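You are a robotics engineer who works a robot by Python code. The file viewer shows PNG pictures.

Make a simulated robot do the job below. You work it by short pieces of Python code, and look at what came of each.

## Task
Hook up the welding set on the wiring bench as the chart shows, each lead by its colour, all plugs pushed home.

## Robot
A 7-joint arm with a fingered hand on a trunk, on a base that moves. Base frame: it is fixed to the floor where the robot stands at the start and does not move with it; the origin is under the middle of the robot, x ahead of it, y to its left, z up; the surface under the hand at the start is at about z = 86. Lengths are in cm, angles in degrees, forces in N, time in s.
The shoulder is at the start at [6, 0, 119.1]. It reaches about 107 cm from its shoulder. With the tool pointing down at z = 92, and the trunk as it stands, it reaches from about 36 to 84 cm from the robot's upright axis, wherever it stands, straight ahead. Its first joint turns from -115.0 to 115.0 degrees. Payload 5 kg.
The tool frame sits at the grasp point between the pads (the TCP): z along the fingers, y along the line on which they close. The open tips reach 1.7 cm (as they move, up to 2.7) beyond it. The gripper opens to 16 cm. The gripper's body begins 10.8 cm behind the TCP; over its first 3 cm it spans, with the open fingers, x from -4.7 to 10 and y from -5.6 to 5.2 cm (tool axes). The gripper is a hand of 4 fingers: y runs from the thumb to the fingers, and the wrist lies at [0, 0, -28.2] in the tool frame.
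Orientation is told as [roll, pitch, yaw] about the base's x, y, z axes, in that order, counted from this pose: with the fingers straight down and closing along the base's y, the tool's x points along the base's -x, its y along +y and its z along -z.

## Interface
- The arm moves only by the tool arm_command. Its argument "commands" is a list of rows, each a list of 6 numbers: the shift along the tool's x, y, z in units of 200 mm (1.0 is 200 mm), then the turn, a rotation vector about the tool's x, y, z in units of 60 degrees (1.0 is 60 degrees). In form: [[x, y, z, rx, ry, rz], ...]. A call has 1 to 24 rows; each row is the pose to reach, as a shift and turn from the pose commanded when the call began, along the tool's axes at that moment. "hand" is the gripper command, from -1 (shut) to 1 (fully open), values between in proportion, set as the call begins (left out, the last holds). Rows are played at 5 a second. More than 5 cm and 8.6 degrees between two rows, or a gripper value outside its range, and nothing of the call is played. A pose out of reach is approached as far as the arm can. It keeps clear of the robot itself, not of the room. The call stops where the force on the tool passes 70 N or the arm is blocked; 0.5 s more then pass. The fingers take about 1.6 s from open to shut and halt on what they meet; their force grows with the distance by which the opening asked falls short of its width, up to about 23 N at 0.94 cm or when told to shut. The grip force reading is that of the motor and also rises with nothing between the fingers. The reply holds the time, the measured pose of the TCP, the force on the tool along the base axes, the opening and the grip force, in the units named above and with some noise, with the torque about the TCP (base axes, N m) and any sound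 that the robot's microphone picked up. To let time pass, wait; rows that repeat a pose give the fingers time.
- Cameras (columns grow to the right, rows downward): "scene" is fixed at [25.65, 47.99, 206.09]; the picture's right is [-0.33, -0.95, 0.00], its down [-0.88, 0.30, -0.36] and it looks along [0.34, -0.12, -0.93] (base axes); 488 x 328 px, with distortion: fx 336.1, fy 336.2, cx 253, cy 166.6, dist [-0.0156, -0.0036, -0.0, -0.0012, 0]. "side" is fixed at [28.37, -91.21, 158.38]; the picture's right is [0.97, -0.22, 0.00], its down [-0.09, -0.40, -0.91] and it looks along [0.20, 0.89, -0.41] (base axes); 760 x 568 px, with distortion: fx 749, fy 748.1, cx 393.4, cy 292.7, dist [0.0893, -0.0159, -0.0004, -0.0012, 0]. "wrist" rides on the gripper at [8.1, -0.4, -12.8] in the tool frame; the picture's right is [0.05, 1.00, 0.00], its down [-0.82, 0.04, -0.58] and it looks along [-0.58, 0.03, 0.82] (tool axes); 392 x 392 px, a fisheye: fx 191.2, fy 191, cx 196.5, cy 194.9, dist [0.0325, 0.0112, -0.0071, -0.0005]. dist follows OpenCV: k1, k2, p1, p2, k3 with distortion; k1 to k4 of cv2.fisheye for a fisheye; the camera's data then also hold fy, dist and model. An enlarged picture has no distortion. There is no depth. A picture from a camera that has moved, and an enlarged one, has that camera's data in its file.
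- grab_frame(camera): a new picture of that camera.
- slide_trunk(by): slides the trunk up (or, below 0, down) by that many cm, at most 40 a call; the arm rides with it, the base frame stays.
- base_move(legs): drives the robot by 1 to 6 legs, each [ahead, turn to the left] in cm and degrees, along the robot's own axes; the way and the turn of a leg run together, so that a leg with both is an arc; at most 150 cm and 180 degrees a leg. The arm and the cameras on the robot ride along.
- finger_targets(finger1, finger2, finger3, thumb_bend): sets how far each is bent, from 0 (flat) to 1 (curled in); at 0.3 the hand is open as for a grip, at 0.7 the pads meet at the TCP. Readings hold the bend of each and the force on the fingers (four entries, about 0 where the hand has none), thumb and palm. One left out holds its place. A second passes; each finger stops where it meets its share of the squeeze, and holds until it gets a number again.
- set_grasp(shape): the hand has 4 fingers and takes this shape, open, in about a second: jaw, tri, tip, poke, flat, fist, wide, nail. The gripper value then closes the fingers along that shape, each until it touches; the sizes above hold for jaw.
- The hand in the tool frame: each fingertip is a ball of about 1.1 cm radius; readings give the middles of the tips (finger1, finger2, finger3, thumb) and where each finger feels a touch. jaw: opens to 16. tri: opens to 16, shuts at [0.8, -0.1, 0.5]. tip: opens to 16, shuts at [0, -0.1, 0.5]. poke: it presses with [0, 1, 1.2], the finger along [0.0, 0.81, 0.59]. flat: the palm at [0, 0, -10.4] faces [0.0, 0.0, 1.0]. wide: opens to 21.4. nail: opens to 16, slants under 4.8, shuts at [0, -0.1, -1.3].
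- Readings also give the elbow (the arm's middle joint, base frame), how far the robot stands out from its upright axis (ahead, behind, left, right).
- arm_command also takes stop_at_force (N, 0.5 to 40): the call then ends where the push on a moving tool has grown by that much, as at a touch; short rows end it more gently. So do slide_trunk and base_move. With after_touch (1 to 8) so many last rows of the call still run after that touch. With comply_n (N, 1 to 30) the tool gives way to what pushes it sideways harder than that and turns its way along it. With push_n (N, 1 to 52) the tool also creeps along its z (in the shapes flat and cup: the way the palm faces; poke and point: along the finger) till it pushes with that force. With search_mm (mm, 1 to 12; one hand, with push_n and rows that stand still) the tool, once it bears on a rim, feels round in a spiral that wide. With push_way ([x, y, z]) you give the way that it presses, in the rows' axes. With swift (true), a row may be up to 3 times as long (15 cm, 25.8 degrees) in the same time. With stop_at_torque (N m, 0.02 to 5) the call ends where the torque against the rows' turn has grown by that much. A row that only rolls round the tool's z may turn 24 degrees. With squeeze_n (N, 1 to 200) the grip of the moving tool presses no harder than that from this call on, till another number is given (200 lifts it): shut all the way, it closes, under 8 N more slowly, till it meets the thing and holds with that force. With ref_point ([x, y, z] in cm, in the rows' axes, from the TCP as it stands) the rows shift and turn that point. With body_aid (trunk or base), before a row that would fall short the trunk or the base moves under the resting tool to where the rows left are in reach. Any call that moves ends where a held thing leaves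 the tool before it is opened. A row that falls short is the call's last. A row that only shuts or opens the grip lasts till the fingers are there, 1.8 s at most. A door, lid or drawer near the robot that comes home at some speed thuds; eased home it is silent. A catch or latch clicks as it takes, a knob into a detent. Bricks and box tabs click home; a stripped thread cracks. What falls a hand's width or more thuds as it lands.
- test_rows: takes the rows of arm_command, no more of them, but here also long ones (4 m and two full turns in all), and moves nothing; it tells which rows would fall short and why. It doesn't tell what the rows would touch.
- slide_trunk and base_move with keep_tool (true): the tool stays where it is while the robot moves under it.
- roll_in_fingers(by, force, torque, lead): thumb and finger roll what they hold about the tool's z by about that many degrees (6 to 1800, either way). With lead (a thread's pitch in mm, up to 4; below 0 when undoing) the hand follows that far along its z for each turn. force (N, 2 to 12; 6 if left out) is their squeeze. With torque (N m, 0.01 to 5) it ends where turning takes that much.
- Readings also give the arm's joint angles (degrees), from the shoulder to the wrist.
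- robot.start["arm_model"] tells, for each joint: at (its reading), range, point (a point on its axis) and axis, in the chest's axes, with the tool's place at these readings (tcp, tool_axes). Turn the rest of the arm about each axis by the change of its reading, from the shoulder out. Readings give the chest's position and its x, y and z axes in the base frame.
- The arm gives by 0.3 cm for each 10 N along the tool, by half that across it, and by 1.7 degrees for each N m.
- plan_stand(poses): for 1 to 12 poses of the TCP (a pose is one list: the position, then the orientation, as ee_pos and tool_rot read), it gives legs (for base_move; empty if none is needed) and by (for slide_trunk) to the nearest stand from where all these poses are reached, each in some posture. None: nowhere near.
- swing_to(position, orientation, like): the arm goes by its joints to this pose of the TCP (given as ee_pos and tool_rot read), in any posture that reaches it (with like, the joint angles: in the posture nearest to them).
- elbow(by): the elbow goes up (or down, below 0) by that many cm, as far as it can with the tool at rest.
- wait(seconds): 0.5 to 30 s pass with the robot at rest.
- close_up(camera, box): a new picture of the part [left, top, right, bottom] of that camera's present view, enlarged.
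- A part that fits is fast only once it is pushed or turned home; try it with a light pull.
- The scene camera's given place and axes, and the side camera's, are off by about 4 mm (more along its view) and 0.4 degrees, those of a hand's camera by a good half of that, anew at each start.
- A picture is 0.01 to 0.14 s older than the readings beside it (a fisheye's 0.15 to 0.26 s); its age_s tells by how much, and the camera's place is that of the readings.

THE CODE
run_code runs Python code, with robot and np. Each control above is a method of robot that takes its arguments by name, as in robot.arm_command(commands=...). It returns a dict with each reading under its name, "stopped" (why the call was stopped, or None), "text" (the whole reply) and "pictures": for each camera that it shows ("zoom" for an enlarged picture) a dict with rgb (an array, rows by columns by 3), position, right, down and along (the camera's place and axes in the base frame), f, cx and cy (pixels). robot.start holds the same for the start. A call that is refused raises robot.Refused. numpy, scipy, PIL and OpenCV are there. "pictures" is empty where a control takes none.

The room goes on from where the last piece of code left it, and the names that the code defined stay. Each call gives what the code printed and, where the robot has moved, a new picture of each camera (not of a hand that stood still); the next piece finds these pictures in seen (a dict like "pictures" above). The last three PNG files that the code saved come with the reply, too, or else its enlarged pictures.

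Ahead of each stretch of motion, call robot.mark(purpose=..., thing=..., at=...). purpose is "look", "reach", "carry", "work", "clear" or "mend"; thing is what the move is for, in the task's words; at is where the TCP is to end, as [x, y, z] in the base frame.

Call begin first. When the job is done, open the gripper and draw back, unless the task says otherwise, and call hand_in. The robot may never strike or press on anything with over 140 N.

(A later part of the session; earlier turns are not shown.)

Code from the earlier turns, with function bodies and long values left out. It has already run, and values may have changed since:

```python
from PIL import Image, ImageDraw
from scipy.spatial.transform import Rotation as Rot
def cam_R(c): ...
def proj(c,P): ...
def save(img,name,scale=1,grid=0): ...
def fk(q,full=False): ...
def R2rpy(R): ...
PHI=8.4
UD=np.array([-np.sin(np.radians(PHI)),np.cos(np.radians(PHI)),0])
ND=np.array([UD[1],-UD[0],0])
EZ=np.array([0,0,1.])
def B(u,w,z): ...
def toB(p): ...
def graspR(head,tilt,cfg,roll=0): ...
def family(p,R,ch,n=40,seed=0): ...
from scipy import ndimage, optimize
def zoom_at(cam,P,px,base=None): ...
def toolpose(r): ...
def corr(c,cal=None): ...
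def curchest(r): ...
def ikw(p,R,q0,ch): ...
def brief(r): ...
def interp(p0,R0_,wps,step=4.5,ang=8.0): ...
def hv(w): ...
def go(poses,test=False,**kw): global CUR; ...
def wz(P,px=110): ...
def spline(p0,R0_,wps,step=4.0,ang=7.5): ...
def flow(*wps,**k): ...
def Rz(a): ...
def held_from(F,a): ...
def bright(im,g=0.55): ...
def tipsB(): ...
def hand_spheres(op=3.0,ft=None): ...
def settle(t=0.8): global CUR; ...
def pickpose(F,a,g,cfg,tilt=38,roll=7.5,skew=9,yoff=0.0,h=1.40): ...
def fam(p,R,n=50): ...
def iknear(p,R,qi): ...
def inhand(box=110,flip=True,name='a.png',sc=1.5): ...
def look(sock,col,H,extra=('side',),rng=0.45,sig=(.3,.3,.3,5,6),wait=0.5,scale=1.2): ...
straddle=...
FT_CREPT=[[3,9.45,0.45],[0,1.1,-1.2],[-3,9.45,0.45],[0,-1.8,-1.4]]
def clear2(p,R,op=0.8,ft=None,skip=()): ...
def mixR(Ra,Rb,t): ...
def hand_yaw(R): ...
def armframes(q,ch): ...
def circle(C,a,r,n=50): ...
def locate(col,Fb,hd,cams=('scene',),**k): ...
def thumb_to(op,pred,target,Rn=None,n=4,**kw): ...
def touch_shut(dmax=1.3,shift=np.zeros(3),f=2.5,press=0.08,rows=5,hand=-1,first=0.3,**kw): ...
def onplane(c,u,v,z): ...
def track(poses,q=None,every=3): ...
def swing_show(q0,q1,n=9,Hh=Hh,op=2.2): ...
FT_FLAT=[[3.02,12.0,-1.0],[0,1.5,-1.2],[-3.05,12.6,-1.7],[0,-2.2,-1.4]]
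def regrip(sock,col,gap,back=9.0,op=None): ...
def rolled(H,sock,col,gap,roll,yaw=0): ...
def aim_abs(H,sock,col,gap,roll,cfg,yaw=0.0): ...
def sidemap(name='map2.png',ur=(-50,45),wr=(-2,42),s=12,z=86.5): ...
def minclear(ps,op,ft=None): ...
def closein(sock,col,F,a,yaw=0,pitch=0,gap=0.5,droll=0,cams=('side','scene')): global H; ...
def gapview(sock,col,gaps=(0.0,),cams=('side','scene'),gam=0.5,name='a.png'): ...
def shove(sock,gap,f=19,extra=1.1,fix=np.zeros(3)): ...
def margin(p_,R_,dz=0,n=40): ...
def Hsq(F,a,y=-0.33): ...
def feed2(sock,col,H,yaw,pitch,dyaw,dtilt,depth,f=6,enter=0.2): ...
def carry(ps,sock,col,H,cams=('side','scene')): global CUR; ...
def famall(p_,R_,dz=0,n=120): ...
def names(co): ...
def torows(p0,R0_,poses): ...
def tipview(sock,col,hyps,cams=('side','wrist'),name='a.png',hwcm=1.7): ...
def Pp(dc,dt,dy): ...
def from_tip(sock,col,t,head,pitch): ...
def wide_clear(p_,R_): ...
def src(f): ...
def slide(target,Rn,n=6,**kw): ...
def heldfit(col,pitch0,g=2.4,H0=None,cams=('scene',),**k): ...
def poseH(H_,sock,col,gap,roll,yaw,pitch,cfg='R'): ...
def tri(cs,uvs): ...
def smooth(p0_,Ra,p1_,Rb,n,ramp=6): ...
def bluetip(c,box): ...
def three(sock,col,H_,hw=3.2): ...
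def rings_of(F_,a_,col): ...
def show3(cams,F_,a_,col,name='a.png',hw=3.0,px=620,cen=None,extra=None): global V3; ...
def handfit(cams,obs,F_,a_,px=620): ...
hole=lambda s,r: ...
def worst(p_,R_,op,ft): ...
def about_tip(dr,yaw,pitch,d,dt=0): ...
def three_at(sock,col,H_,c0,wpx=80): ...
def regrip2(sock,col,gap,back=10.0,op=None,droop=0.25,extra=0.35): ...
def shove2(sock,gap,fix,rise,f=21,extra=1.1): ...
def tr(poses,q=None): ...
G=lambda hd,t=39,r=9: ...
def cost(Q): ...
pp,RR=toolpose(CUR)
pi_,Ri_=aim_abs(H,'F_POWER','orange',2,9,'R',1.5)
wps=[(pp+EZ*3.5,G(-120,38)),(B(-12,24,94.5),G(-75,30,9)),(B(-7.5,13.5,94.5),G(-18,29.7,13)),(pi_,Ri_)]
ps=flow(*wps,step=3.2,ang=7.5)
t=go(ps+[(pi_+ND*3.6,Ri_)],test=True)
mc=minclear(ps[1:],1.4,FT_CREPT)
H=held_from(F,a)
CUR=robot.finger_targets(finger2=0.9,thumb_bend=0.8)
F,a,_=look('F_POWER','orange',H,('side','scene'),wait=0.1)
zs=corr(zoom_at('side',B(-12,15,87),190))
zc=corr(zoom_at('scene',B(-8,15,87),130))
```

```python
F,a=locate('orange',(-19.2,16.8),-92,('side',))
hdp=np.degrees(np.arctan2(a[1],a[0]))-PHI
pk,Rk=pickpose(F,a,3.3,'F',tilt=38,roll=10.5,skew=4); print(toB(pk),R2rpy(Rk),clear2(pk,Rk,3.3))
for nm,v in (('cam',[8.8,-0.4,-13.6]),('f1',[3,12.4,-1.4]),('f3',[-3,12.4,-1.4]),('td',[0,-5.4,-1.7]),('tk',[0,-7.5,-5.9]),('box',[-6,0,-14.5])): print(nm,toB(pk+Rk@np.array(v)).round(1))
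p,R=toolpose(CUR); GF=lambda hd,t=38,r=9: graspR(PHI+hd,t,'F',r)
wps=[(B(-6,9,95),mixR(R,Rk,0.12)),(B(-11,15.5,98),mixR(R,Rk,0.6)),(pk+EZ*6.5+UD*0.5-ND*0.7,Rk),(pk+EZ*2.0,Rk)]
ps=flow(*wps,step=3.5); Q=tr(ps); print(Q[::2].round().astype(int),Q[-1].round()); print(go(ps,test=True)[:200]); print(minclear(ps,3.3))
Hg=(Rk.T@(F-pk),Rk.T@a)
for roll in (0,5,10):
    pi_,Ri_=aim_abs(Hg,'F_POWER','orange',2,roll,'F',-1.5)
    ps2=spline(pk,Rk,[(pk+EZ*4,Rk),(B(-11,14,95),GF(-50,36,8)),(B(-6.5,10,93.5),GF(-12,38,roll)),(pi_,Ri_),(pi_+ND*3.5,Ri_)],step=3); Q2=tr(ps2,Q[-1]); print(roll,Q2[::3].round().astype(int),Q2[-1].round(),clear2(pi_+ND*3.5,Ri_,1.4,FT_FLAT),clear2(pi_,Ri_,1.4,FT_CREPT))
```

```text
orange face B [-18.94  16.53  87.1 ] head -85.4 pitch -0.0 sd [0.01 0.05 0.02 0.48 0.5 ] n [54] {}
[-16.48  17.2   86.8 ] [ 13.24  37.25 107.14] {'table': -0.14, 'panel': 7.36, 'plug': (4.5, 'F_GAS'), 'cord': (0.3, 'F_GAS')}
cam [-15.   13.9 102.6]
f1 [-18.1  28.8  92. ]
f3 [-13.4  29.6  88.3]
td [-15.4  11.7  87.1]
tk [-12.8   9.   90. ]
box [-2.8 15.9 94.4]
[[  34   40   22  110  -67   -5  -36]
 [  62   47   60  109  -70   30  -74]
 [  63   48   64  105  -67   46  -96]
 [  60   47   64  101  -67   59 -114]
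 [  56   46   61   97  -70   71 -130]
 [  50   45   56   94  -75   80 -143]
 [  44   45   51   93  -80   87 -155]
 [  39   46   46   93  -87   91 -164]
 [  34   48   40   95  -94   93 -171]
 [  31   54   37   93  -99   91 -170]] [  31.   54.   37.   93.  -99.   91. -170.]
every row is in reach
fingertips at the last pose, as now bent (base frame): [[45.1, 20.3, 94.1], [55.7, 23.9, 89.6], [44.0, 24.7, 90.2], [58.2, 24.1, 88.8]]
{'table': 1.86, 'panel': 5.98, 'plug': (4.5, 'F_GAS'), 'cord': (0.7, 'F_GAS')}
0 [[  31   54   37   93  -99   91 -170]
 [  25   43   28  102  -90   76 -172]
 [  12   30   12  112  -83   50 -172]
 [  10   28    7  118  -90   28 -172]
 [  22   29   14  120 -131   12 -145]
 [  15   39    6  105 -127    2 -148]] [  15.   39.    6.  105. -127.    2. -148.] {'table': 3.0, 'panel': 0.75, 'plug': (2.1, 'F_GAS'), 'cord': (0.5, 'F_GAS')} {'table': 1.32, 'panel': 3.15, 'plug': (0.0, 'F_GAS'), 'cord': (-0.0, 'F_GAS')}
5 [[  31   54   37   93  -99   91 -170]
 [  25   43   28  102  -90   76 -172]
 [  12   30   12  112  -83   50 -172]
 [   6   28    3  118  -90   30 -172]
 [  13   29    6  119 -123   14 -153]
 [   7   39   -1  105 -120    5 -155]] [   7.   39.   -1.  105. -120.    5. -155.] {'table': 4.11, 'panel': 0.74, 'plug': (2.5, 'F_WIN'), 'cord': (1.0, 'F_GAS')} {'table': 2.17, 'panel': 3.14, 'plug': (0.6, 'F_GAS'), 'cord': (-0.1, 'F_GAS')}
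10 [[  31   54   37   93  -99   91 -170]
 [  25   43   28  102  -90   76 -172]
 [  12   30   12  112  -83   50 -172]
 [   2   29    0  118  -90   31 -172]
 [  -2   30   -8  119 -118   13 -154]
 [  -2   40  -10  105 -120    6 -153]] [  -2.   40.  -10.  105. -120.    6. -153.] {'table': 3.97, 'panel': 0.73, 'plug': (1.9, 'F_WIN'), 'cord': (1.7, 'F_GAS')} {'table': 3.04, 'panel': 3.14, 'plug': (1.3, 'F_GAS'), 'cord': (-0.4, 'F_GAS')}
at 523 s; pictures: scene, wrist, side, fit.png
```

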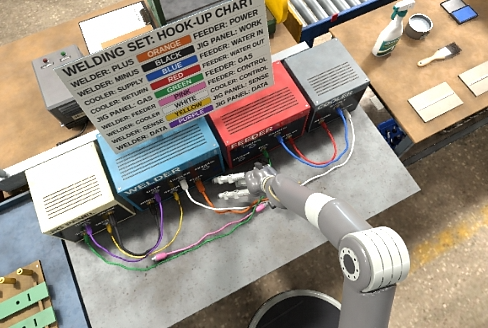

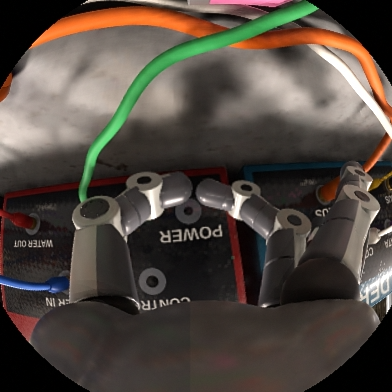

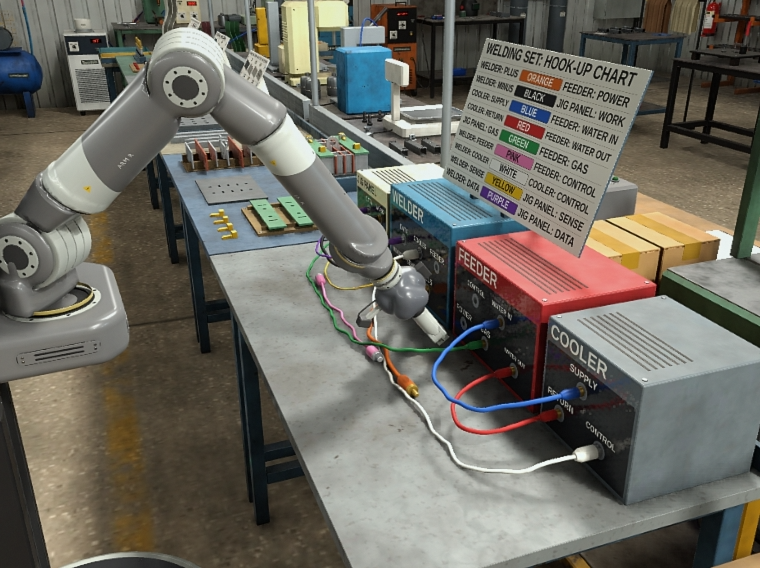

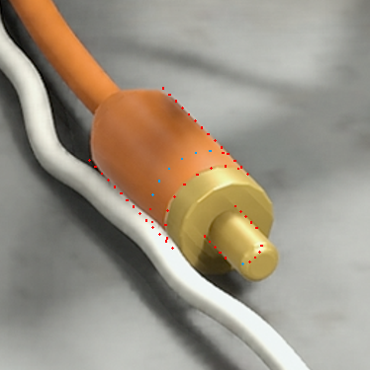

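```python
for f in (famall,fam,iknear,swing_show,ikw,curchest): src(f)
F,a=locate('orange',(-19.65,16.7),-89,('side',))
```

```text
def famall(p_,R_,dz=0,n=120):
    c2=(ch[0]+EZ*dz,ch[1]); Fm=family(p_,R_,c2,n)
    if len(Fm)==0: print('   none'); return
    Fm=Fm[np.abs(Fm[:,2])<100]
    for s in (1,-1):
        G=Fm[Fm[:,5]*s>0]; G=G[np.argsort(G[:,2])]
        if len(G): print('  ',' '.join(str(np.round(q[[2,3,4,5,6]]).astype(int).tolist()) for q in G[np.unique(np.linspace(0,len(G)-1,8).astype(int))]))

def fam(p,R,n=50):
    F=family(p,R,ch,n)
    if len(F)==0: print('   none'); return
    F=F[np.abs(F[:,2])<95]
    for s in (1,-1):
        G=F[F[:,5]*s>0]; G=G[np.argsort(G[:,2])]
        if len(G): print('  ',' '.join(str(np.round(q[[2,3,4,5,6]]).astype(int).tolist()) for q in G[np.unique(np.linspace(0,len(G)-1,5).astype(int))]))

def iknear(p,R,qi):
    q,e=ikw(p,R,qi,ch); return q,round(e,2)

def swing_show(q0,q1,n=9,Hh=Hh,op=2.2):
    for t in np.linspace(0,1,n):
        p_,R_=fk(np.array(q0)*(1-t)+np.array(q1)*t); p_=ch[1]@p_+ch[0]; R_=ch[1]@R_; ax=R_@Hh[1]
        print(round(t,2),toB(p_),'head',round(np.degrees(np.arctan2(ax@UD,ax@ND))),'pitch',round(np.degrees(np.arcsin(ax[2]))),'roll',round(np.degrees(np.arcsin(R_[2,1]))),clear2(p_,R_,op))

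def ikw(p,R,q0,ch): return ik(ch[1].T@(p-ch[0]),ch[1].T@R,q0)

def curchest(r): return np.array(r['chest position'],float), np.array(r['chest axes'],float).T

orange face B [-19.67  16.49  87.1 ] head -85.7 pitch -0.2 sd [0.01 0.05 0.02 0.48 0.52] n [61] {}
at 523 s; pictures: fit.png
```

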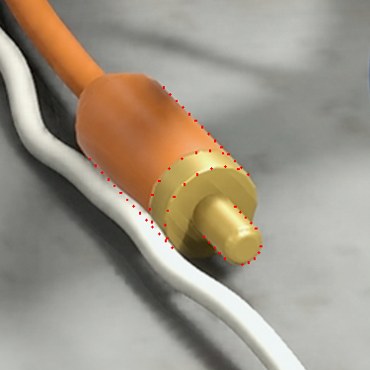

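```python
ch=curchest(CUR)
pk,Rk=pickpose(F,a,3.3,'F',tilt=38,roll=10.5,skew=3); print(toB(pk))
print('pick'); famall(pk,Rk)
Hg=(Rk.T@(F-pk),Rk.T@a)
for roll in (4,10):
    pi_,Ri_=aim_abs(Hg,'F_POWER','orange',0,roll,'F',-1.5); print('ins',roll); famall(pi_,Ri_)
print('now'); famall(*toolpose(CUR)); print(CUR['joint angles'],CUR['trunk travel left (down, up)'] if 'trunk travel left (down, up)' in CUR else '')
```

```text
[-17.21  17.13  86.8 ]
pick
   [-73, 93, 25, 63, 128] [-58, 93, 5, 55, 146] [-41, 93, -20, 53, 165] [-1, 93, -65, 66, -172] [13, 93, -79, 74, -169] [26, 93, -90, 82, -168] [39, 93, -103, 92, -169] [71, 93, -150, 131, 171]
   [-81, 93, -107, -70, -22] [-56, 93, -150, -54, -3] [-49, 93, -161, -53, 4] [-17, 93, 162, -59, 34] [-8, 93, 155, -63, 40] [1, 93, 150, -67, 45] [22, 93, 138, -79, 57] [51, 93, 128, -103, 72]
ins 4
   [-87, 108, 101, 76, 4] [-32, 108, 106, 17, -15] [-12, 108, 137, 6, -49] [-7, 108, 160, 5, -74] [-1, 108, -158, 5, -118] [9, 108, -124, 9, -157] [18, 108, -116, 13, -171] [56, 108, -121, 41, 159]
   [-91, 108, -32, -81, -128] [-17, 108, -54, -8, 151] [-9, 108, -27, -5, 119] [-5, 108, 2, -4, 89] [-1, 108, 28, -5, 61] [2, 108, 42, -6, 47] [12, 108, 64, -10, 23] [71, 108, 80, -59, -4]
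ins 10
   [-86, 108, 101, 68, 6] [-33, 108, 117, 11, -24] [-21, 108, 156, 5, -66] [-20, 108, 163, 5, -73] [-14, 108, -160, 5, -112] [-3, 108, -125, 10, -154] [11, 108, -117, 17, -172] [56, 108, -126, 49, 157]
   [-92, 108, -35, -77, -129] [-33, 108, -57, -11, 160] [-19, 108, -7, -5, 102] [-16, 108, 15, -5, 79] [-10, 108, 43, -7, 49] [-1, 108, 62, -11, 29] [23, 108, 76, -24, 11] [72, 108, 79, -66, -2]
now
   [-82, 110, 99, 91, 170] [-43, 110, 96, 46, 163] [1, 110, 97, 18, 157] [25, 110, 121, 3, 131] [29, 110, 158, 2, 94] [31, 110, -156, 2, 47] [33, 110, -134, 3, 24] [85, 110, -130, 62, -55]
   [-54, 110, -54, -56, 14] [-27, 110, -67, -34, -1] [6, 110, -74, -15, -17] [23, 110, -66, -5, -37] [29, 110, -14, -2, -93] [31, 110, 17, -2, -124] [34, 110, 61, -4, -169] [44, 110, 80, -11, 171]
[34.1, 39.9, 22.5, 109.6, -66.6, -5.0, -36.0] [-75.9, 23.1]
at 523 s; pictures: none, as the robot has not moved
```

```python
def fkw(q):
    p_,R_=fk(np.array(q,float)); return ch[1]@p_+ch[0],ch[1]@R_
pk,Rk=pickpose(F,a,3.3,'F',tilt=38,roll=10.5,skew=8); print(toB(pk)); famall(pk,Rk)
q0=np.array(CUR['joint angles']); p,R=toolpose(CUR)
q1,e=iknear(pk+EZ*6.5,Rk,[20,42,18,97,-80,75,-160]); print(q1.round(),e)
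Rs=[fkw(q0+(q1-q0)*t)[1] for t in (0.1,0.3,0.5,0.75)]
wps=[(B(-5.6,8.5,94),Rs[0]),(B(-7.5,13,97.5),Rs[1]),(B(-11,16.5,98),Rs[2]),(B(-15,17.8,96.5),Rs[3]),(pk+EZ*6-ND*0.7,Rk),(pk+EZ*2.0,Rk)]
ps=flow(*wps,step=3.5); Q=tr(ps); print(len(ps),Q[::2].round().astype(int),Q[-1].round()); print(go(ps,test=True)[:200]); print(minclear(ps,3.3))
for x in ps[::2]: print([toB(x[0]+x[1]@np.array(v)).round(0).tolist() for v in ([3,12.4,-1.4],[-3,12.4,-1.4],[0,-7.5,-5.9],[8.8,0,-13.6])])
```

```text
[-17.17  17.2   86.8 ]
   [-73, 90, 22, 68, 132] [-62, 90, 9, 62, 144] [-45, 90, -14, 58, 162] [1, 90, -65, 71, -172] [10, 90, -74, 76, -169] [23, 90, -86, 84, -168] [43, 90, -107, 99, -170] [72, 90, -151, 135, 171]
   [-79, 90, -109, -74, -14] [-54, 90, -151, -59, 5] [-46, 90, -162, -58, 12] [-11, 90, 162, -66, 40] [-8, 90, 160, -67, 42] [0, 90, 154, -71, 47] [18, 90, 145, -80, 57] [50, 90, 132, -106, 75]
[  38.   45.   44.   92.  -95.   91. -167.] 9.1
19 [[  34   40   22  110  -67   -5  -36]
 [  46   35   39  114  -76   12  -49]
 [  50   32   46  116  -73   25  -69]
 [  50   29   47  117  -74   33  -82]
 [  48   28   46  117  -76   41  -96]
 [  46   29   44  115  -79   50 -111]
 [  41   32   40  112  -83   59 -124]
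 [  37   37   37  106  -83   70 -142]
 [  31   42   33   98  -85   80 -159]
 [  26   48   28   92  -88   89 -172]] [  25.   52.   27.   90.  -89.   87. -170.]
every row is in reach
fingertips at the last pose, as now bent (base frame): [[45.0, 20.5, 94.1], [55.8, 23.3, 89.6], [44.3, 25.0, 90.2], [58.3, 23.3, 88.8]]
{'table': 1.86, 'panel': 5.75, 'plug': (4.0, 'F_GAS'), 'cord': (0.2, 'F_GAS')}
[[7.0, 11.0, 92.0], [7.0, 7.0, 96.0], [-13.0, 10.0, 97.0], [-7.0, 22.0, 98.0]]
[[5.0, 16.0, 93.0], [7.0, 11.0, 97.0], [-13.0, 12.0, 102.0], [-8.0, 25.0, 103.0]]
[[3.0, 20.0, 94.0], [5.0, 15.0, 96.0], [-13.0, 13.0, 105.0], [-10.0, 26.0, 106.0]]
[[-1.0, 24.0, 93.0], [2.0, 20.0, 95.0], [-14.0, 14.0, 106.0], [-12.0, 27.0, 108.0]]
[[-5.0, 27.0, 94.0], [-1.0, 23.0, 94.0], [-14.0, 14.0, 107.0], [-13.0, 27.0, 110.0]]
[[-10.0, 29.0, 94.0], [-5.0, 26.0, 93.0], [-15.0, 13.0, 106.0], [-15.0, 26.0, 111.0]]
[[-13.0, 30.0, 95.0], [-8.0, 28.0, 93.0], [-15.0, 12.0, 104.0], [-16.0, 23.0, 112.0]]
[[-16.0, 31.0, 97.0], [-11.0, 29.0, 94.0], [-15.0, 11.0, 101.0], [-17.0, 20.0, 111.0]]
[[-17.0, 30.0, 98.0], [-13.0, 30.0, 94.0], [-14.0, 10.0, 98.0], [-16.0, 16.0, 110.0]]
[[-18.0, 29.0, 94.0], [-13.0, 29.0, 90.0], [-14.0, 9.0, 92.0], [-16.0, 14.0, 105.0]]
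at 523 s; pictures: scene, wrist, side
```

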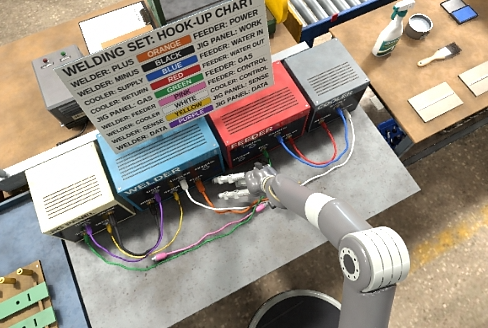

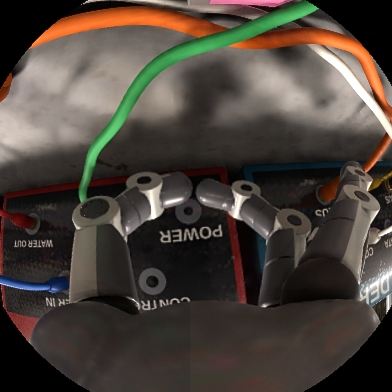

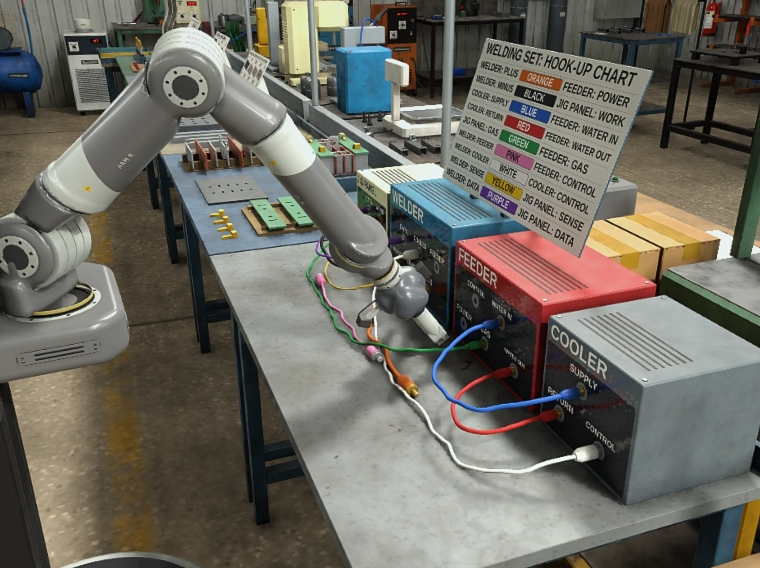

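```python
pk,Rk=pickpose(F,a,3.3,'F',tilt=38,roll=10.5,skew=5)
wl=[(B(-5.6,8.5,94),R),(B(-8,15,100),R)]; ps=flow(*wl,step=3.5); Q=tr(ps); qa=Q[-1]; print(qa.round())
hov=pk+EZ*8-ND*1.0
for j3 in (0,15,30):
    Fm=family(hov,Rk,ch,160); Fm=Fm[(Fm[:,5]<0)&(Fm[:,4]>0)]; qb=Fm[np.argmin(abs(Fm[:,2]-j3))]; print(qb.round())
    if j3==15: qB=qb
for t in np.linspace(0,1,13):
    p_,R_=fkw(qa+(qB-qa)*t); S=hand_spheres(3.3); P=np.array([toB(x) for x in S[:,:3]@R_.T+p_]); print(round(t,2),toB(p_).round(1),clear2(p_,R_,3.3),P[np.argmin(P[:,2]-S[:,3])].round(1))
ps=interp(hov,Rk,[(pk,Rk,2)]); Q=tr(ps,qB); print(Q[-1].round())
Hg=(Rk.T@(F-pk),Rk.T@a); pi_,Ri_=aim_abs(Hg,'F_POWER','orange',2,10,'F',-1.5)
ps2=spline(pk,Rk,[(pk+EZ*4,Rk),(B(-11,14,95),GF(-50,38,10)),(B(-6.5,10,93.5),GF(-12,38,10)),(pi_,Ri_),(pi_+ND*3.5,Ri_)],step=3); Q2=tr(ps2,Q[-1]); print(Q2[::3].round().astype(int),Q2[-1].round())
```

```text
[ 78.  35.  66. 124. -68.  13. -54.]
[  6.  41.   0.  95. 156. -74.  43.]
[ 18.  42.  17.  95. 149. -81.  51.]
[ 27.  45.  30.  95. 144. -88.  58.]
0.0 [ -8.  15. 100.] {'table': 13.25, 'panel': 12.92, 'plug': (9, ''), 'cord': (9, '')} [-10.1  15.7  99.3]
0.08 [ -5.3  11.9 101.1] {'table': 12.57, 'panel': 7.5, 'plug': (9, ''), 'cord': (9, '')} [-10.5  14.1  99.8]
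0.17 [ -4.3   8.2 102.6] {'table': 12.7, 'panel': 5.38, 'plug': (9, ''), 'cord': (9, '')} [-8.1 11.6 99.9]
0.25 [ -5.    4.5 104.1] {'table': 13.29, 'panel': 3.31, 'plug': (9, ''), 'cord': (9, '')} [ -6.8   8.6 100.5]
0.33 [ -7.2   1.3 105.1] {'table': 13.97, 'panel': 0.58, 'plug': (9, ''), 'cord': (9, '')} [ -6.8   5.6 101.2]
0.42 [-10.5  -0.9 105.3] {'table': 14.46, 'panel': -1.21, 'plug': (9, ''), 'cord': (9, '')} [ -8.    2.8 101.7]
0.5 [-14.4  -1.7 104.8] {'table': 14.53, 'panel': -1.87, 'plug': (7.4, 'F_WIN'), 'cord': (8.6, 'F_WIN')} [-10.2   0.8 101.8]
0.58 [-18.1  -1.  103.5] {'table': 14.09, 'panel': -1.2, 'plug': (4.3, 'F_WIN'), 'cord': (5.9, 'F_WIN')} [-12.9  -0.1 101.3]
0.67 [-21.1   1.2 101.8] {'table': 13.18, 'panel': -0.48, 'plug': (1.6, 'F_WIN'), 'cord': (2.8, 'F_WIN')} [-15.6   0.4 100.4]
0.75 [-22.7   4.7  99.8] {'table': 11.91, 'panel': 1.25, 'plug': (0.0, 'F_WIN'), 'cord': (0.2, 'F_WIN')} [-17.7   2.1  99.2]
0.83 [-22.7   9.   97.8] {'table': 10.46, 'panel': 3.34, 'plug': (0.8, 'F_WIN'), 'cord': (-1.0, 'F_WIN')} [-18.7   4.9  97.7]
0.92 [-20.9  13.7  96. ] {'table': 9.05, 'panel': 5.8, 'plug': (4.3, 'F_WIN'), 'cord': (0.6, 'F_WIN')} [-18.2   8.5  96.3]
1.0 [-17.2  18.2  94.8] {'table': 7.86, 'panel': 8.82, 'plug': (7.6, 'F_WIN'), 'cord': (4.6, 'F_WIN')} [-16.2  12.5  95.1]
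[ 16.  51.  15.  92. 143. -76.  54.]
[[ 16  51  15  92 143 -76  54]
 [ 18  41  19 100 138 -73  47]
 [ 20  35  24 109 123 -62  37]
 [ 25  32  28 117 104 -47  27]
 [ 31  33  30 119  81 -32  19]
 [ 28  43  28 105  83 -28   7]] [ 28.  43.  28. 105.  83. -28.   7.]
at 523 s; pictures: none, as the robot has not moved
```

```python
from scipy.interpolate import PchipInterpolator
def jointpath(q0,keys,n):
    """keys: (t, bench position, J3, J5, J6, J7); the other joints follow from the position"""
    T=[0]+[k[0] for k in keys]; Y=[[*toB(toolpose(CUR)[0]),q0[2],q0[4],q0[5],q0[6]]]+[[*k[1],*k[2:]] for k in keys]; f=PchipInterpolator(T,np.array(Y,float)); q=np.array(q0,float); out=[]
    for t in np.linspace(0,1,n+1)[1:]:
        y=f(t); P=B(*y[:3]); q[[2,4,5,6]]=y[3:]
        def r_(x):
            qq=q.copy(); qq[[0,1,3]]=x; return fkw(qq)[0]-P
        q[[0,1,3]]=optimize.least_squares(r_,q[[0,1,3]]).x; out.append((P,fkw(q)[1]))
    return out
keys=[(0.08,(-5.8,9.5,94.5),20,-62,-14,-34),(0.2,(-8,18,100),18,-40,-22,-22),(0.5,(-10,22,101),16,35,-25,12),(0.75,(-13,21,99.5),16,105,-45,38),(1,toB(hov),qB[2],*qB[4:])]
pj=jointpath(q0,keys,60)
def resample(ps,step=4.2,ang=8.3):
    out=[]; last=toolpose(CUR); fine=interp(*last,ps,step=0.3,ang=0.6)
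    for i,x in enumerate(fine):
        nx=fine[i+1] if i+1<len(fine) else None
        if nx is None or np.linalg.norm(nx[0]-last[0])>step or np.degrees(Rot.from_matrix(nx[1]@last[1].T).magnitude())>ang: out.append(x); last=x
    return out
pj[-1]=(hov,Rk); ps=resample(pj+[(pk+EZ*2.0,Rk)]); Q=tr(ps); print(len(ps)); print(Q[::3].round().astype(int),Q[-1].round()); print(minclear(ps,3.3))
for x in ps[::3]:
    S=hand_spheres(3.3); P=np.array([toB(y) for y in S[:,:3]@x[1].T+x[0]]); print(toB(x[0]).round(0),clear2(*x,3.3)['panel'],P[np.argmin(P[:,2]-S[:,3])].round(1),[toB(x[0]+x[1]@np.array(v)).round(0).tolist() for v in ([3,12.4,-1.4],[-3,12.4,-1.4],[8.8,0,-13.6])])
```

```text
35
[[ 34  40  22 110 -67  -5 -36]
 [ 40  22  20 128 -53 -18 -31]
 [ 41  14  20 137 -35 -22 -21]
 [ 40  11  20 141 -17 -23 -13]
 [ 37  10  20 143   2 -24  -4]
 [ 34   9  20 144  21 -24   4]
 [ 31   9  20 143  40 -26  13]
 [ 27  10  19 141  60 -30  21]
 [ 23  13  19 137  82 -36  30]
 [ 20  18  19 130 103 -45  38]
 [ 17  26  17 118 126 -58  45]
 [ 15  40  13  96 149 -78  49]] [ 14.  48.  12.  92. 147. -76.  51.]
{'table': 1.86, 'panel': 6.23, 'plug': (4.2, 'F_GAS'), 'cord': (0.3, 'F_GAS')}
[-5.  8. 93.] 6.23 [-11.2   8.9  93.5] [[7.0, 12.0, 94.0], [6.0, 7.0, 98.0], [-7.0, 23.0, 98.0]]
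[-7. 16. 99.] 11.48 [-12.6  18.7  98.3] [[5.0, 16.0, 103.0], [2.0, 12.0, 106.0], [-5.0, 32.0, 103.0]]
[ -8.  19. 100.] 11.95 [-12.1  23.1  98.4] [[2.0, 15.0, 107.0], [-2.0, 12.0, 110.0], [-2.0, 33.0, 105.0]]
[ -9.  21. 101.] 12.77 [-10.4  25.4  98. ] [[-2.0, 14.0, 109.0], [-8.0, 13.0, 111.0], [0.0, 32.0, 107.0]]
[ -9.  21. 101.] 13.55 [-8.5 26.3 97.9] [[-7.0, 14.0, 111.0], [-13.0, 15.0, 111.0], [1.0, 30.0, 110.0]]
[-10.  22. 101.] 14.88 [-6.7 26.  98.2] [[-13.0, 15.0, 111.0], [-18.0, 18.0, 110.0], [1.0, 27.0, 112.0]]
[-10.  22. 101.] 17.28 [-5.6 24.5 98.8] [[-18.0, 18.0, 111.0], [-21.0, 22.0, 108.0], [-1.0, 25.0, 114.0]]
[-11.  22. 101.] 20.72 [-5.5 22.2 99.4] [[-21.0, 22.0, 109.0], [-22.0, 26.0, 105.0], [-4.0, 23.0, 115.0]]
[-12.  21. 100.] 18.82 [-6.6 19.7 99.9] [[-23.0, 26.0, 106.0], [-21.0, 30.0, 102.0], [-7.0, 22.0, 115.0]]
[-13.  21.  99.] 16.0 [-18.7  32.3  99.6] [[-22.0, 29.0, 104.0], [-19.0, 33.0, 100.0], [-10.0, 21.0, 115.0]]
[-15.  20.  97.] 11.93 [-15.5  32.3  97.4] [[-20.0, 31.0, 101.0], [-15.0, 32.0, 98.0], [-13.0, 19.0, 113.0]]
[-17.  18.  91.] 8.21 [-16.2  11.9  91.4] [[-19.0, 29.0, 96.0], [-14.0, 30.0, 93.0], [-16.0, 15.0, 107.0]]
at 523 s; pictures: none, as the robot has not moved
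```

```python
keys=[(0.08,(-5.8,9.3,94.5),20,-62,-14,-34),(0.2,(-8,16,99.5),18,-40,-22,-22),(0.5,(-10,18,100),16,35,-25,12),(0.75,(-13,18.5,99.5),16,105,-45,38),(1,toB(hov),qB[2],*qB[4:])]
pj=jointpath(q0,keys,60); pj[-1]=(hov,Rk); ps=resample(pj+[(pk+EZ*2.2,Rk)]); Q=tr(ps); print(len(ps),Q.max(0).round(),Q[-1].round(),minclear(ps[:-3],3.3))
print(go(ps[:18],test=True)[:60])
robot.mark(purpose='mend',thing='orange plug (pick it up again)',at=pk.tolist())
go(ps,hand=hv(3.3)); print(CUR['fingertips'],tipsB().round(2))
settle(0.3); F,a=locate('orange',toB(F)[:2],-86,('side','wrist')); straddle(F,a,'orange')
zs=corr(zoom_at('side',B(-14,13,88),170)); save(bright(zs['rgb'],0.75),'b.png')
```

```text
35 [ 41.  48.  22. 138. 149.  -5.  50.] [ 12.  48.   9.  92. 148. -74.  50.] {'table': 6.29, 'panel': 6.18, 'plug': (5.5, 'F_GAS'), 'cord': (3.2, 'F_GAS')}
every row is in reach
fingertips at the last pose, as now be
t 527.3 stop None | B [-10.1   18.11  99.98] rot [43.1, 23.4, -124.4] F [-0.6, 0.2, 0.3] M [0.03, -0.01, -0.02] w 3.23 g 0.0 q [ 29  14  18 138  36 -26  15]
    ["joints allow a turn about the tool's z of: [200.0, -360.0]"]
t 531.1 stop None | B [-17.25  17.24  88.99] rot [13.6, 37.4, 105.8] F [0.4, 0.0, 0.3] M [-0.01, -0.04, -0.04] w 3.26 g 0.1 q [ 12  48   8  92 149 -74  50]
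    ["joints allow a turn about the tool's z of: [130.0, -280.0]"]
[[3.08, 12.42, -1.55], [-0.02, 2.73, -1.15], [-3.03, 12.46, -1.39], [0.05, -2.87, -1.31]] [[-18.51  28.88  94.38]
 [-16.48  19.74  90.38]
 [-13.8   29.57  90.55]
 [-16.53  14.21  89.5 ]]
orange face B [-19.65  16.43  87.07] head -85.2 pitch -0.1 sd [0.01 0.01 0.01 0.17 0.28] n [61, 61] {}
at 531 s; pictures: scene, wrist, side, fit.png, a.png, b.png
```

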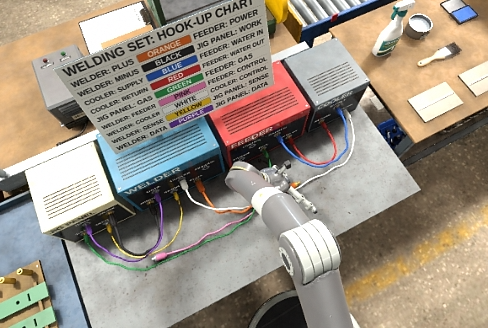

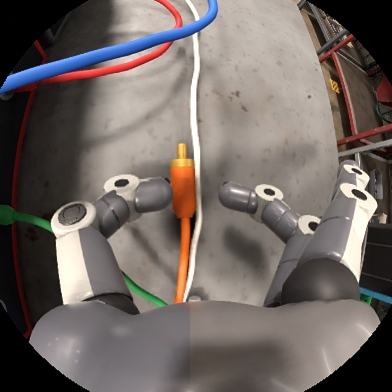

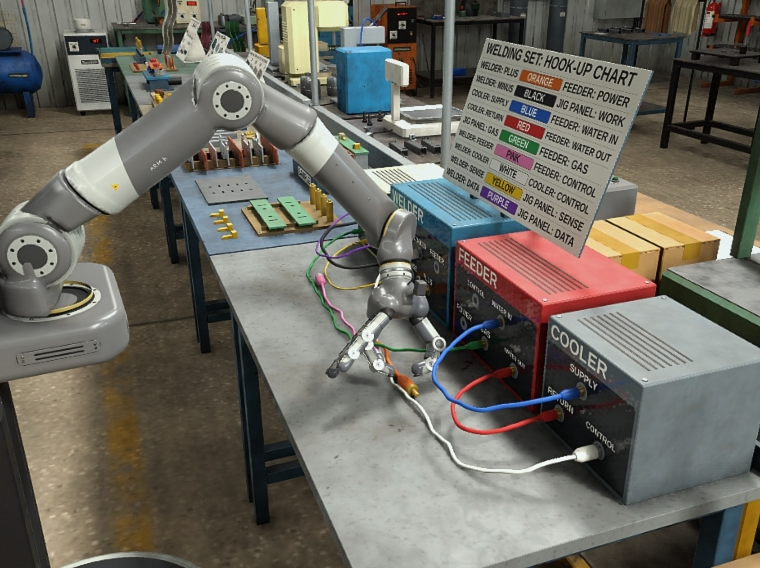

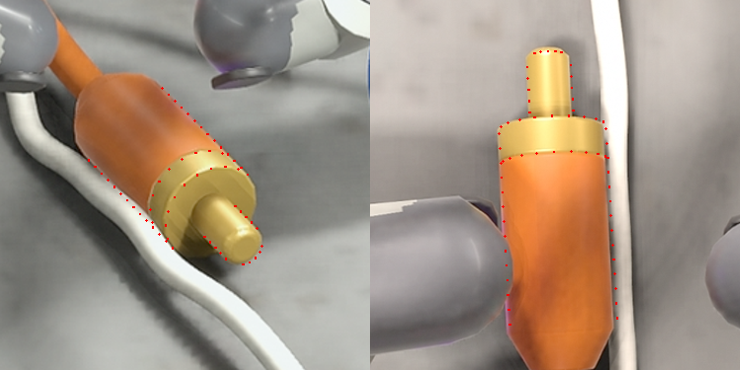

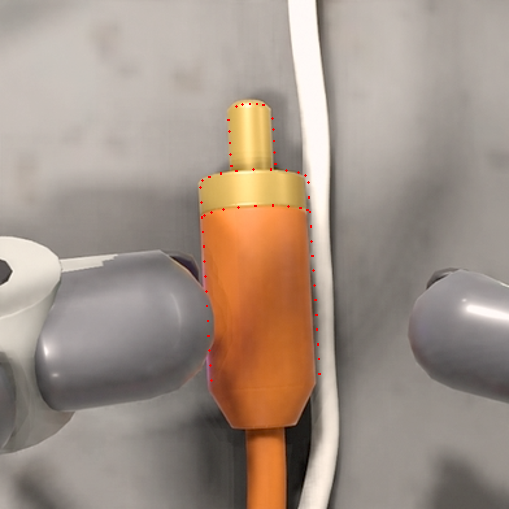

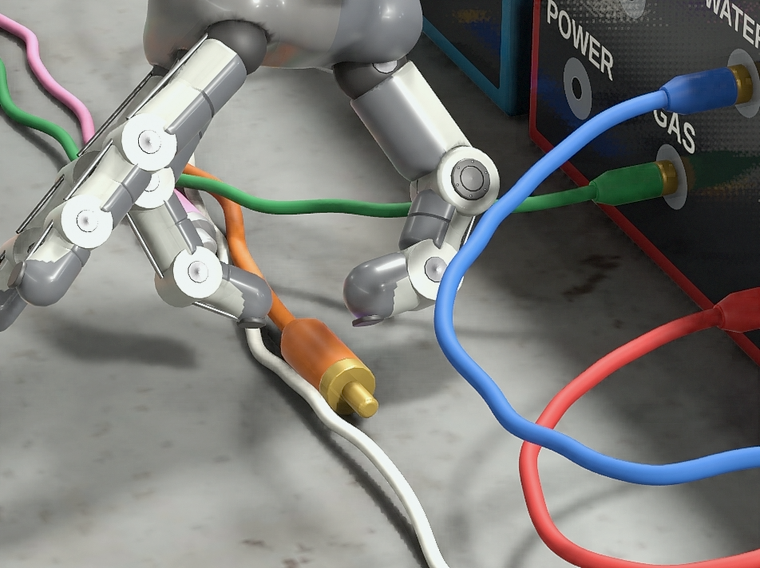

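```python
cw=corr(wz(F-a*2.8,110)); cs_=corr(zoom_at('side',F-a*2.8,110)); ims=[]
sd=np.cross(EZ,a); sd*=np.sign(-sd@ND)   # toward the front
def whitemask(c,t=200): im=c['rgb'].astype(int); return (im.min(2)>t)&(im.max(2)-im.min(2)<30)
mw=whitemask(cw,195)
imw=Image.fromarray(cw['rgb']); ims_=Image.fromarray(cs_['rgb']); dw=ImageDraw.Draw(imw); ds=ImageDraw.Draw(ims_)
for g in (2.0,3.0,4.0):
    c0=F-a*g; uv=proj(cw,c0+sd*1.4-EZ*0.5); row=mw[int(round(uv[1])),int(uv[0])-14:int(uv[0])+22]; xs=np.nonzero(row)[0]+int(uv[0])-14; x=xs.max()-0.3*cw['f']/np.linalg.norm(c0-cw['position'])
    d=np.array([(x-cw['cx'])/cw['f'],(uv[1]-cw['cy'])/cw['f'],1])@cam_R(cw); dw.ellipse([x-2,uv[1]-2,x+2,uv[1]+2],fill=(255,0,0))
    for z,k in ((86.3,(255,0,0)),(86.7,(0,200,0)),(87.1,(0,0,255))):
        P=cw['position']+d*(z-cw['position'][2])/d[2]; u=proj(cs_,P); ds.ellipse([u[0]-2,u[1]-2,u[0]+2,u[1]+2],fill=k)
        if z==86.7: print(g,round((P-F)@sd,2))
ims_.crop((200,130,600,450)).resize((1000,800),Image.LANCZOS).save('a.png'); imw.save('b.png')
```

```text
Traceback (most recent call last):
  File "code281", line 8, in <module>
    c0=F-a*g; uv=proj(cw,c0+sd*1.4-EZ*0.5); row=mw[int(round(uv[1])),int(uv[0])-14:int(uv[0])+22]; xs=np.nonzero(row)[0]+int(uv[0])-14; x=xs.max()-0.3*cw['f']/np.linalg.norm(c0-cw['position'])
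                                                                                                                                          ~~~~~~^^
ValueError: zero-size array to reduction operation maximum which has no identity
at 531 s; pictures: 1700_zoom.png, 1701_zoom.png
```

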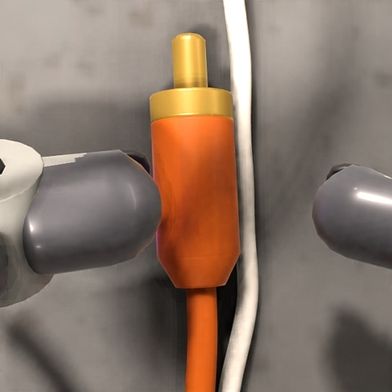

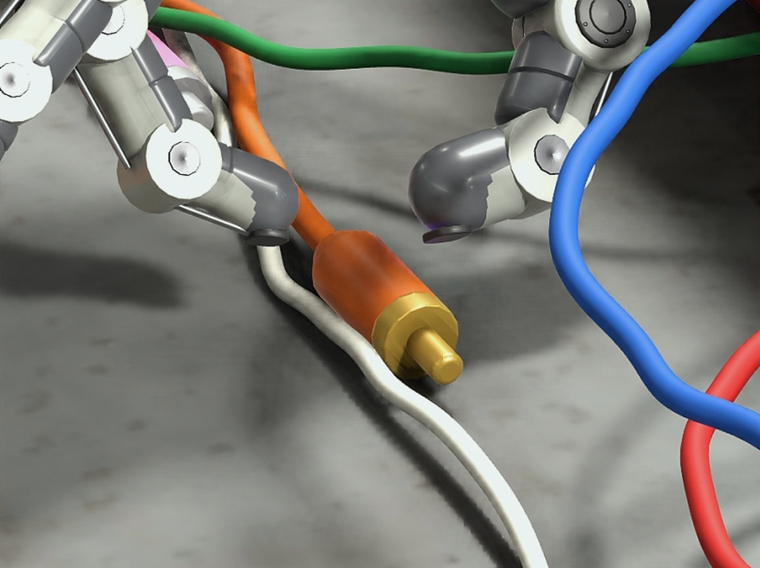

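```python
ims_=Image.fromarray(cs_['rgb']); ds=ImageDraw.Draw(ims_)
for x,y in ((241,100),(245,170),(248,215),(249,260),(247,310)):
    d=np.array([(x-cw['cx'])/cw['f'],(y-cw['cy'])/cw['f'],1])@cam_R(cw)
    for z,k in ((86.3,(255,0,0)),(86.7,(0,200,0)),(87.1,(0,0,255))):
        P=cw['position']+d*(z-cw['position'][2])/d[2]; u=proj(cs_,P); ds.ellipse([u[0]-2,u[1]-2,u[0]+2,u[1]+2],fill=k)
        if z==86.7: print(round((F-P)@a,2),round((P-F)@sd,2))
ims_.crop((220,190,520,430)).resize((1000,800),Image.LANCZOS).save('a.png')
```

```text
0.04 1.41
1.97 1.4
3.2 1.41
4.43 1.36
5.78 1.22
at 531 s; pictures: a.png
```

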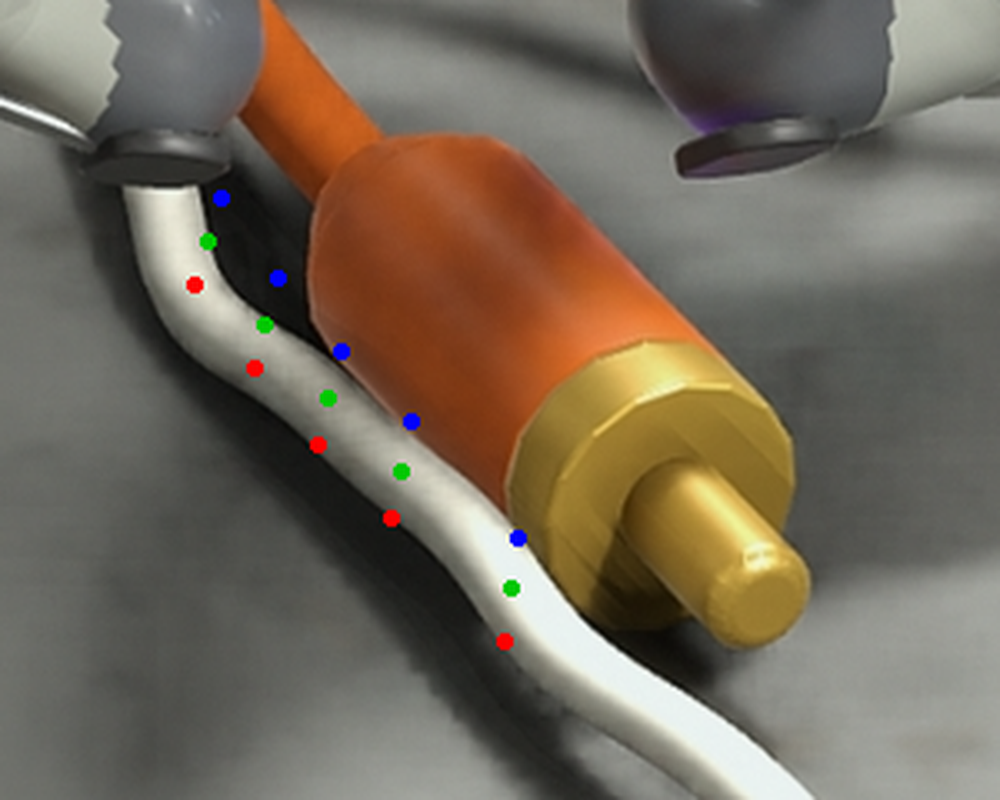

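```python
robot.mark(purpose='mend',thing='orange plug (pick it up again)',at=(pk+ND*0.8).tolist())
touch_shut(dmax=3.0,shift=ND*0.82+UD*0.03,first=0.9,f=3.0)
settle(0.3); F,a=locate('orange',toB(F+ND*0.4)[:2],-88,('side','wrist'))
print(held_from(F,a)); inhand(flip=False)
```

```text
t 533.6 stop stopped in row 10: the force on the tool changed by as much as was asked; the commanded pose now lies on the row's line, as far along as the tool got | B [-17.27  16.27  86.82] rot [13.0, 37.3, 105.6] F [0.1, -0.4, 1.7] M [0.07, -0.13, 0.0] w 3.3 g 0.1 q [ 12  51   9  90 147 -74  51]
    ['touch: [-, -, -, [-0.77, -3.1, -0.19]]', "joints allow a turn about the tool's z of: [130.0, -280.0]", "stopped in row 10: the force on the tool changed by as much as was asked; the commanded pose now lies on the row's line, as far along as the tool got"]
[92.11 88.19 88.29 87.35] [0.0, 0.0, 0.0, 0.1, 0.5, 0.1]
t 535.9 stop None | B [-17.37  16.48  86.66] rot [13.6, 37.3, 105.9] F [-1.3, -0.1, 1.9] M [0.07, 0.13, 0.0] w 1.42 g 18.7 q [ 12  51   9  90 147 -74  51]
    ['mean force: [-0.56, -0.05, 0.21]', 'touch: [-, [0.12, 1.05, -0.73], [-3.65, 10.34, 0.66], [-0.08, -1.01, -0.53]]', "joints allow a turn about the tool's z of: [130.0, -280.0]"]
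[[2.93, 10.24, 0.08], [0.02, 1.82, -1.18], [-3.04, 10.55, -0.03], [-0.03, -1.93, -1.4]] [0.0, 12.7, 1.5, 0.0, 12.5, 0.0] [0.2, 0.71, 0.18, 0.58]
[[-16.63  18.08  87.92]
 [-16.51  14.37  87.36]]
orange face B [-19.78  16.33  87.16] head -87.8 pitch 1.6 sd [0.01 0.01 0.01 0.31 0.4 ] n [59, 51] {}
(array([ 2.1 , -0.06,  1.06]), array([ 0.81, -0.05,  0.59]))
at 536 s; pictures: scene, wrist, side, fit.png, a.png
```

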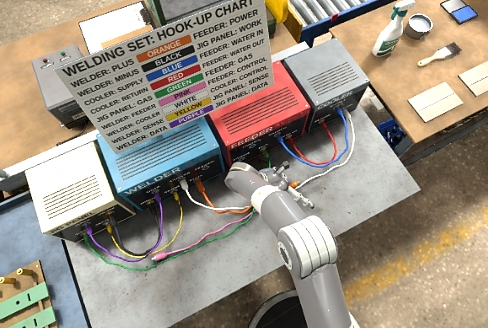

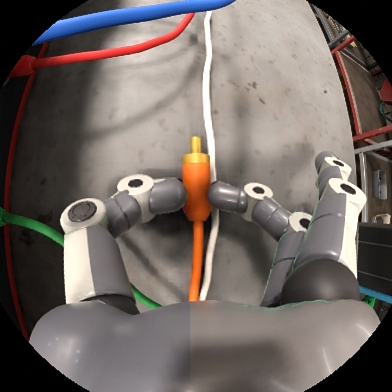

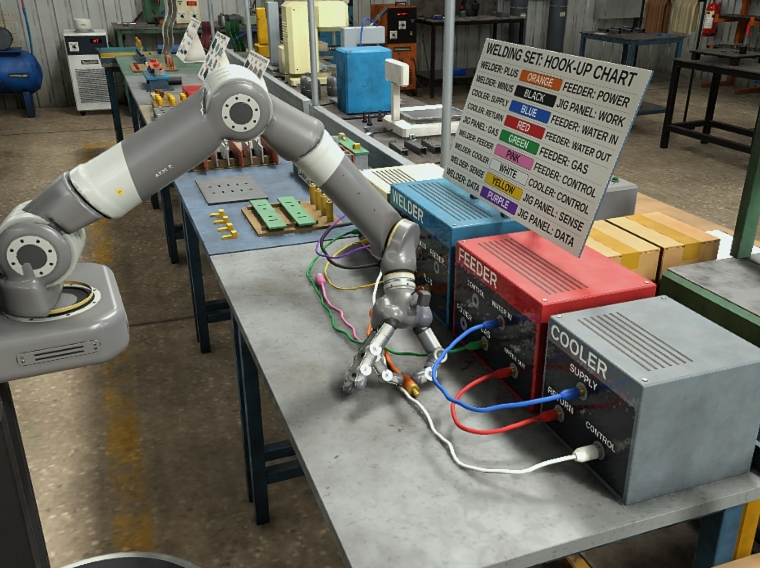

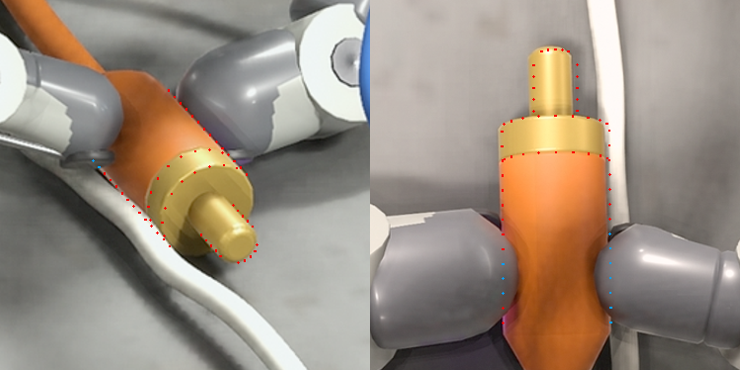

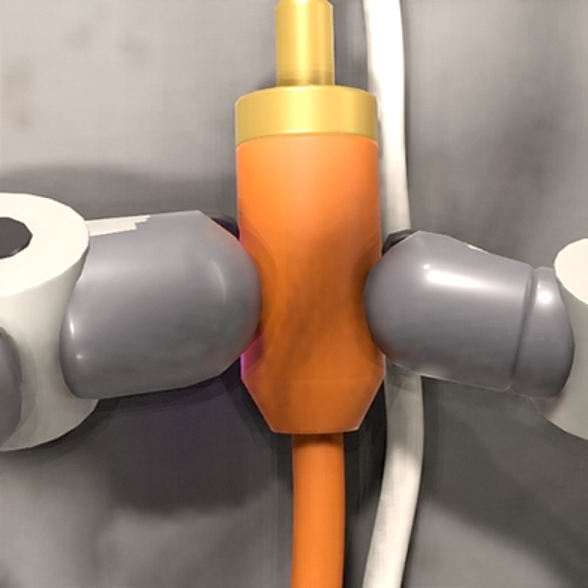

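```python
H=Hsq(F,a,y=-0.05); pp,RR=toolpose(CUR)
for roll in (14,18,22):
    x=aim_abs(H,'F_POWER','orange',2,roll,'F',-1.5); print(roll,clear2(*x,1.4,FT_CREPT),clear2(x[0]+ND*3.5,x[1],1.4,FT_FLAT))
pi_,Ri_=aim_abs(H,'F_POWER','orange',2,18,'F',-1.5)
wps=[(pp+EZ*3.6-ND*0.8+UD*0.8,GF(-88,38,11)),(B(-11.5,16,95),GF(-55,38,14)),(B(-6.8,11,94),GF(-14,38,18)),(pi_,Ri_)]
ps=flow(*wps,step=2.8,ang=7); Q=tr(ps+[(pi_+ND*3.5,Ri_)]); print(len(ps),Q[::3].round().astype(int),Q[-1].round()); t=go(ps+[(pi_+ND*3.6,Ri_)],test=True); print(t[:60]); mc=minclear(ps[2:],1.4,FT_CREPT); print(mc)
if t.startswith('every') and mc['plug'][0]>0.3: F,a=carry(ps,'F_POWER','orange',H)
```

```text
14 {'table': 3.63, 'panel': 2.25, 'plug': (1.5, 'F_GAS'), 'cord': (-0.6, 'F_GAS')} {'table': 3.63, 'panel': -0.36, 'plug': (2.0, 'F_WIN'), 'cord': (2.3, 'F_GAS')}
18 {'table': 3.31, 'panel': 2.24, 'plug': (2.1, 'F_GAS'), 'cord': (-0.1, 'F_GAS')} {'table': 3.31, 'panel': -0.37, 'plug': (2.1, 'F_WIN'), 'cord': (2.8, 'F_GAS')}
22 {'table': 2.99, 'panel': 2.23, 'plug': (2.7, 'F_GAS'), 'cord': (0.5, 'F_GAS')} {'table': 2.99, 'panel': -0.38, 'plug': (2.3, 'F_WIN'), 'cord': (2.4, 'F_WIN')}
15 [[ 12  51   9  90 147 -74  51]
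 [ 12  41  13 100 141 -71  43]
 [ 13  34  17 109 128 -62  34]
 [ 15  31  19 116 111 -52  26]
 [ 19  31  21 119  92 -40  19]
 [ 22  39  22 111  81 -30   7]] [ 20.  42.  21. 104.  88. -30.  -2.]
every row is in reach
fingertips at the last pose, as now be
{'table': 3.31, 'panel': 2.24, 'plug': (2.1, 'F_GAS'), 'cord': (-0.1, 'F_GAS')}
t 539.4 stop None | B [-5.29  5.56 90.65] rot [21.9, 33.8, -160.6] F [0.0, 0.6, -0.8] M [-0.03, -0.05, -0.05] w 1.26 g 22.8 q [ 20  39  21 111  81 -30   7]
    ['touch: [-, [0.22, 1.07, -0.54], -, [-0.06, -0.99, -0.47]]', "joints allow a turn about the tool's z of: [170.0, -360.0]"]
[[2.99, 9.41, 0.44], [0.02, 1.82, -1.18], [-2.97, 9.53, 0.54], [0.05, -1.9, -1.29]] [0.1, 19.1, 0.0, 0.1, 18.6, 0.1]
[[3.04, 12.04, -1.17], [0.02, 1.82, -1.18], [-2.98, 12.43, -1.37], [0.05, -1.9, -1.29]] [0.0, 19.3, 0.0, 0.0, 18.6, 0.0]
rings [('F_POWER', 39), ('F_CONTROL', 47)] fix [-0.09  0.09 -0.04  0.   -0.05 -0.15] rms 0.01
orange face B [-5.1   3.13 90.85] head 2.1 pitch -0.2 sd [0.01 0.01 0.01 0.2  0.37] n [51, 40, 43] {}
tip - socket (u,w,z) [ 0.45  2.05 -0.15]
at 541 s; pictures: scene, wrist, side, fit.png
```

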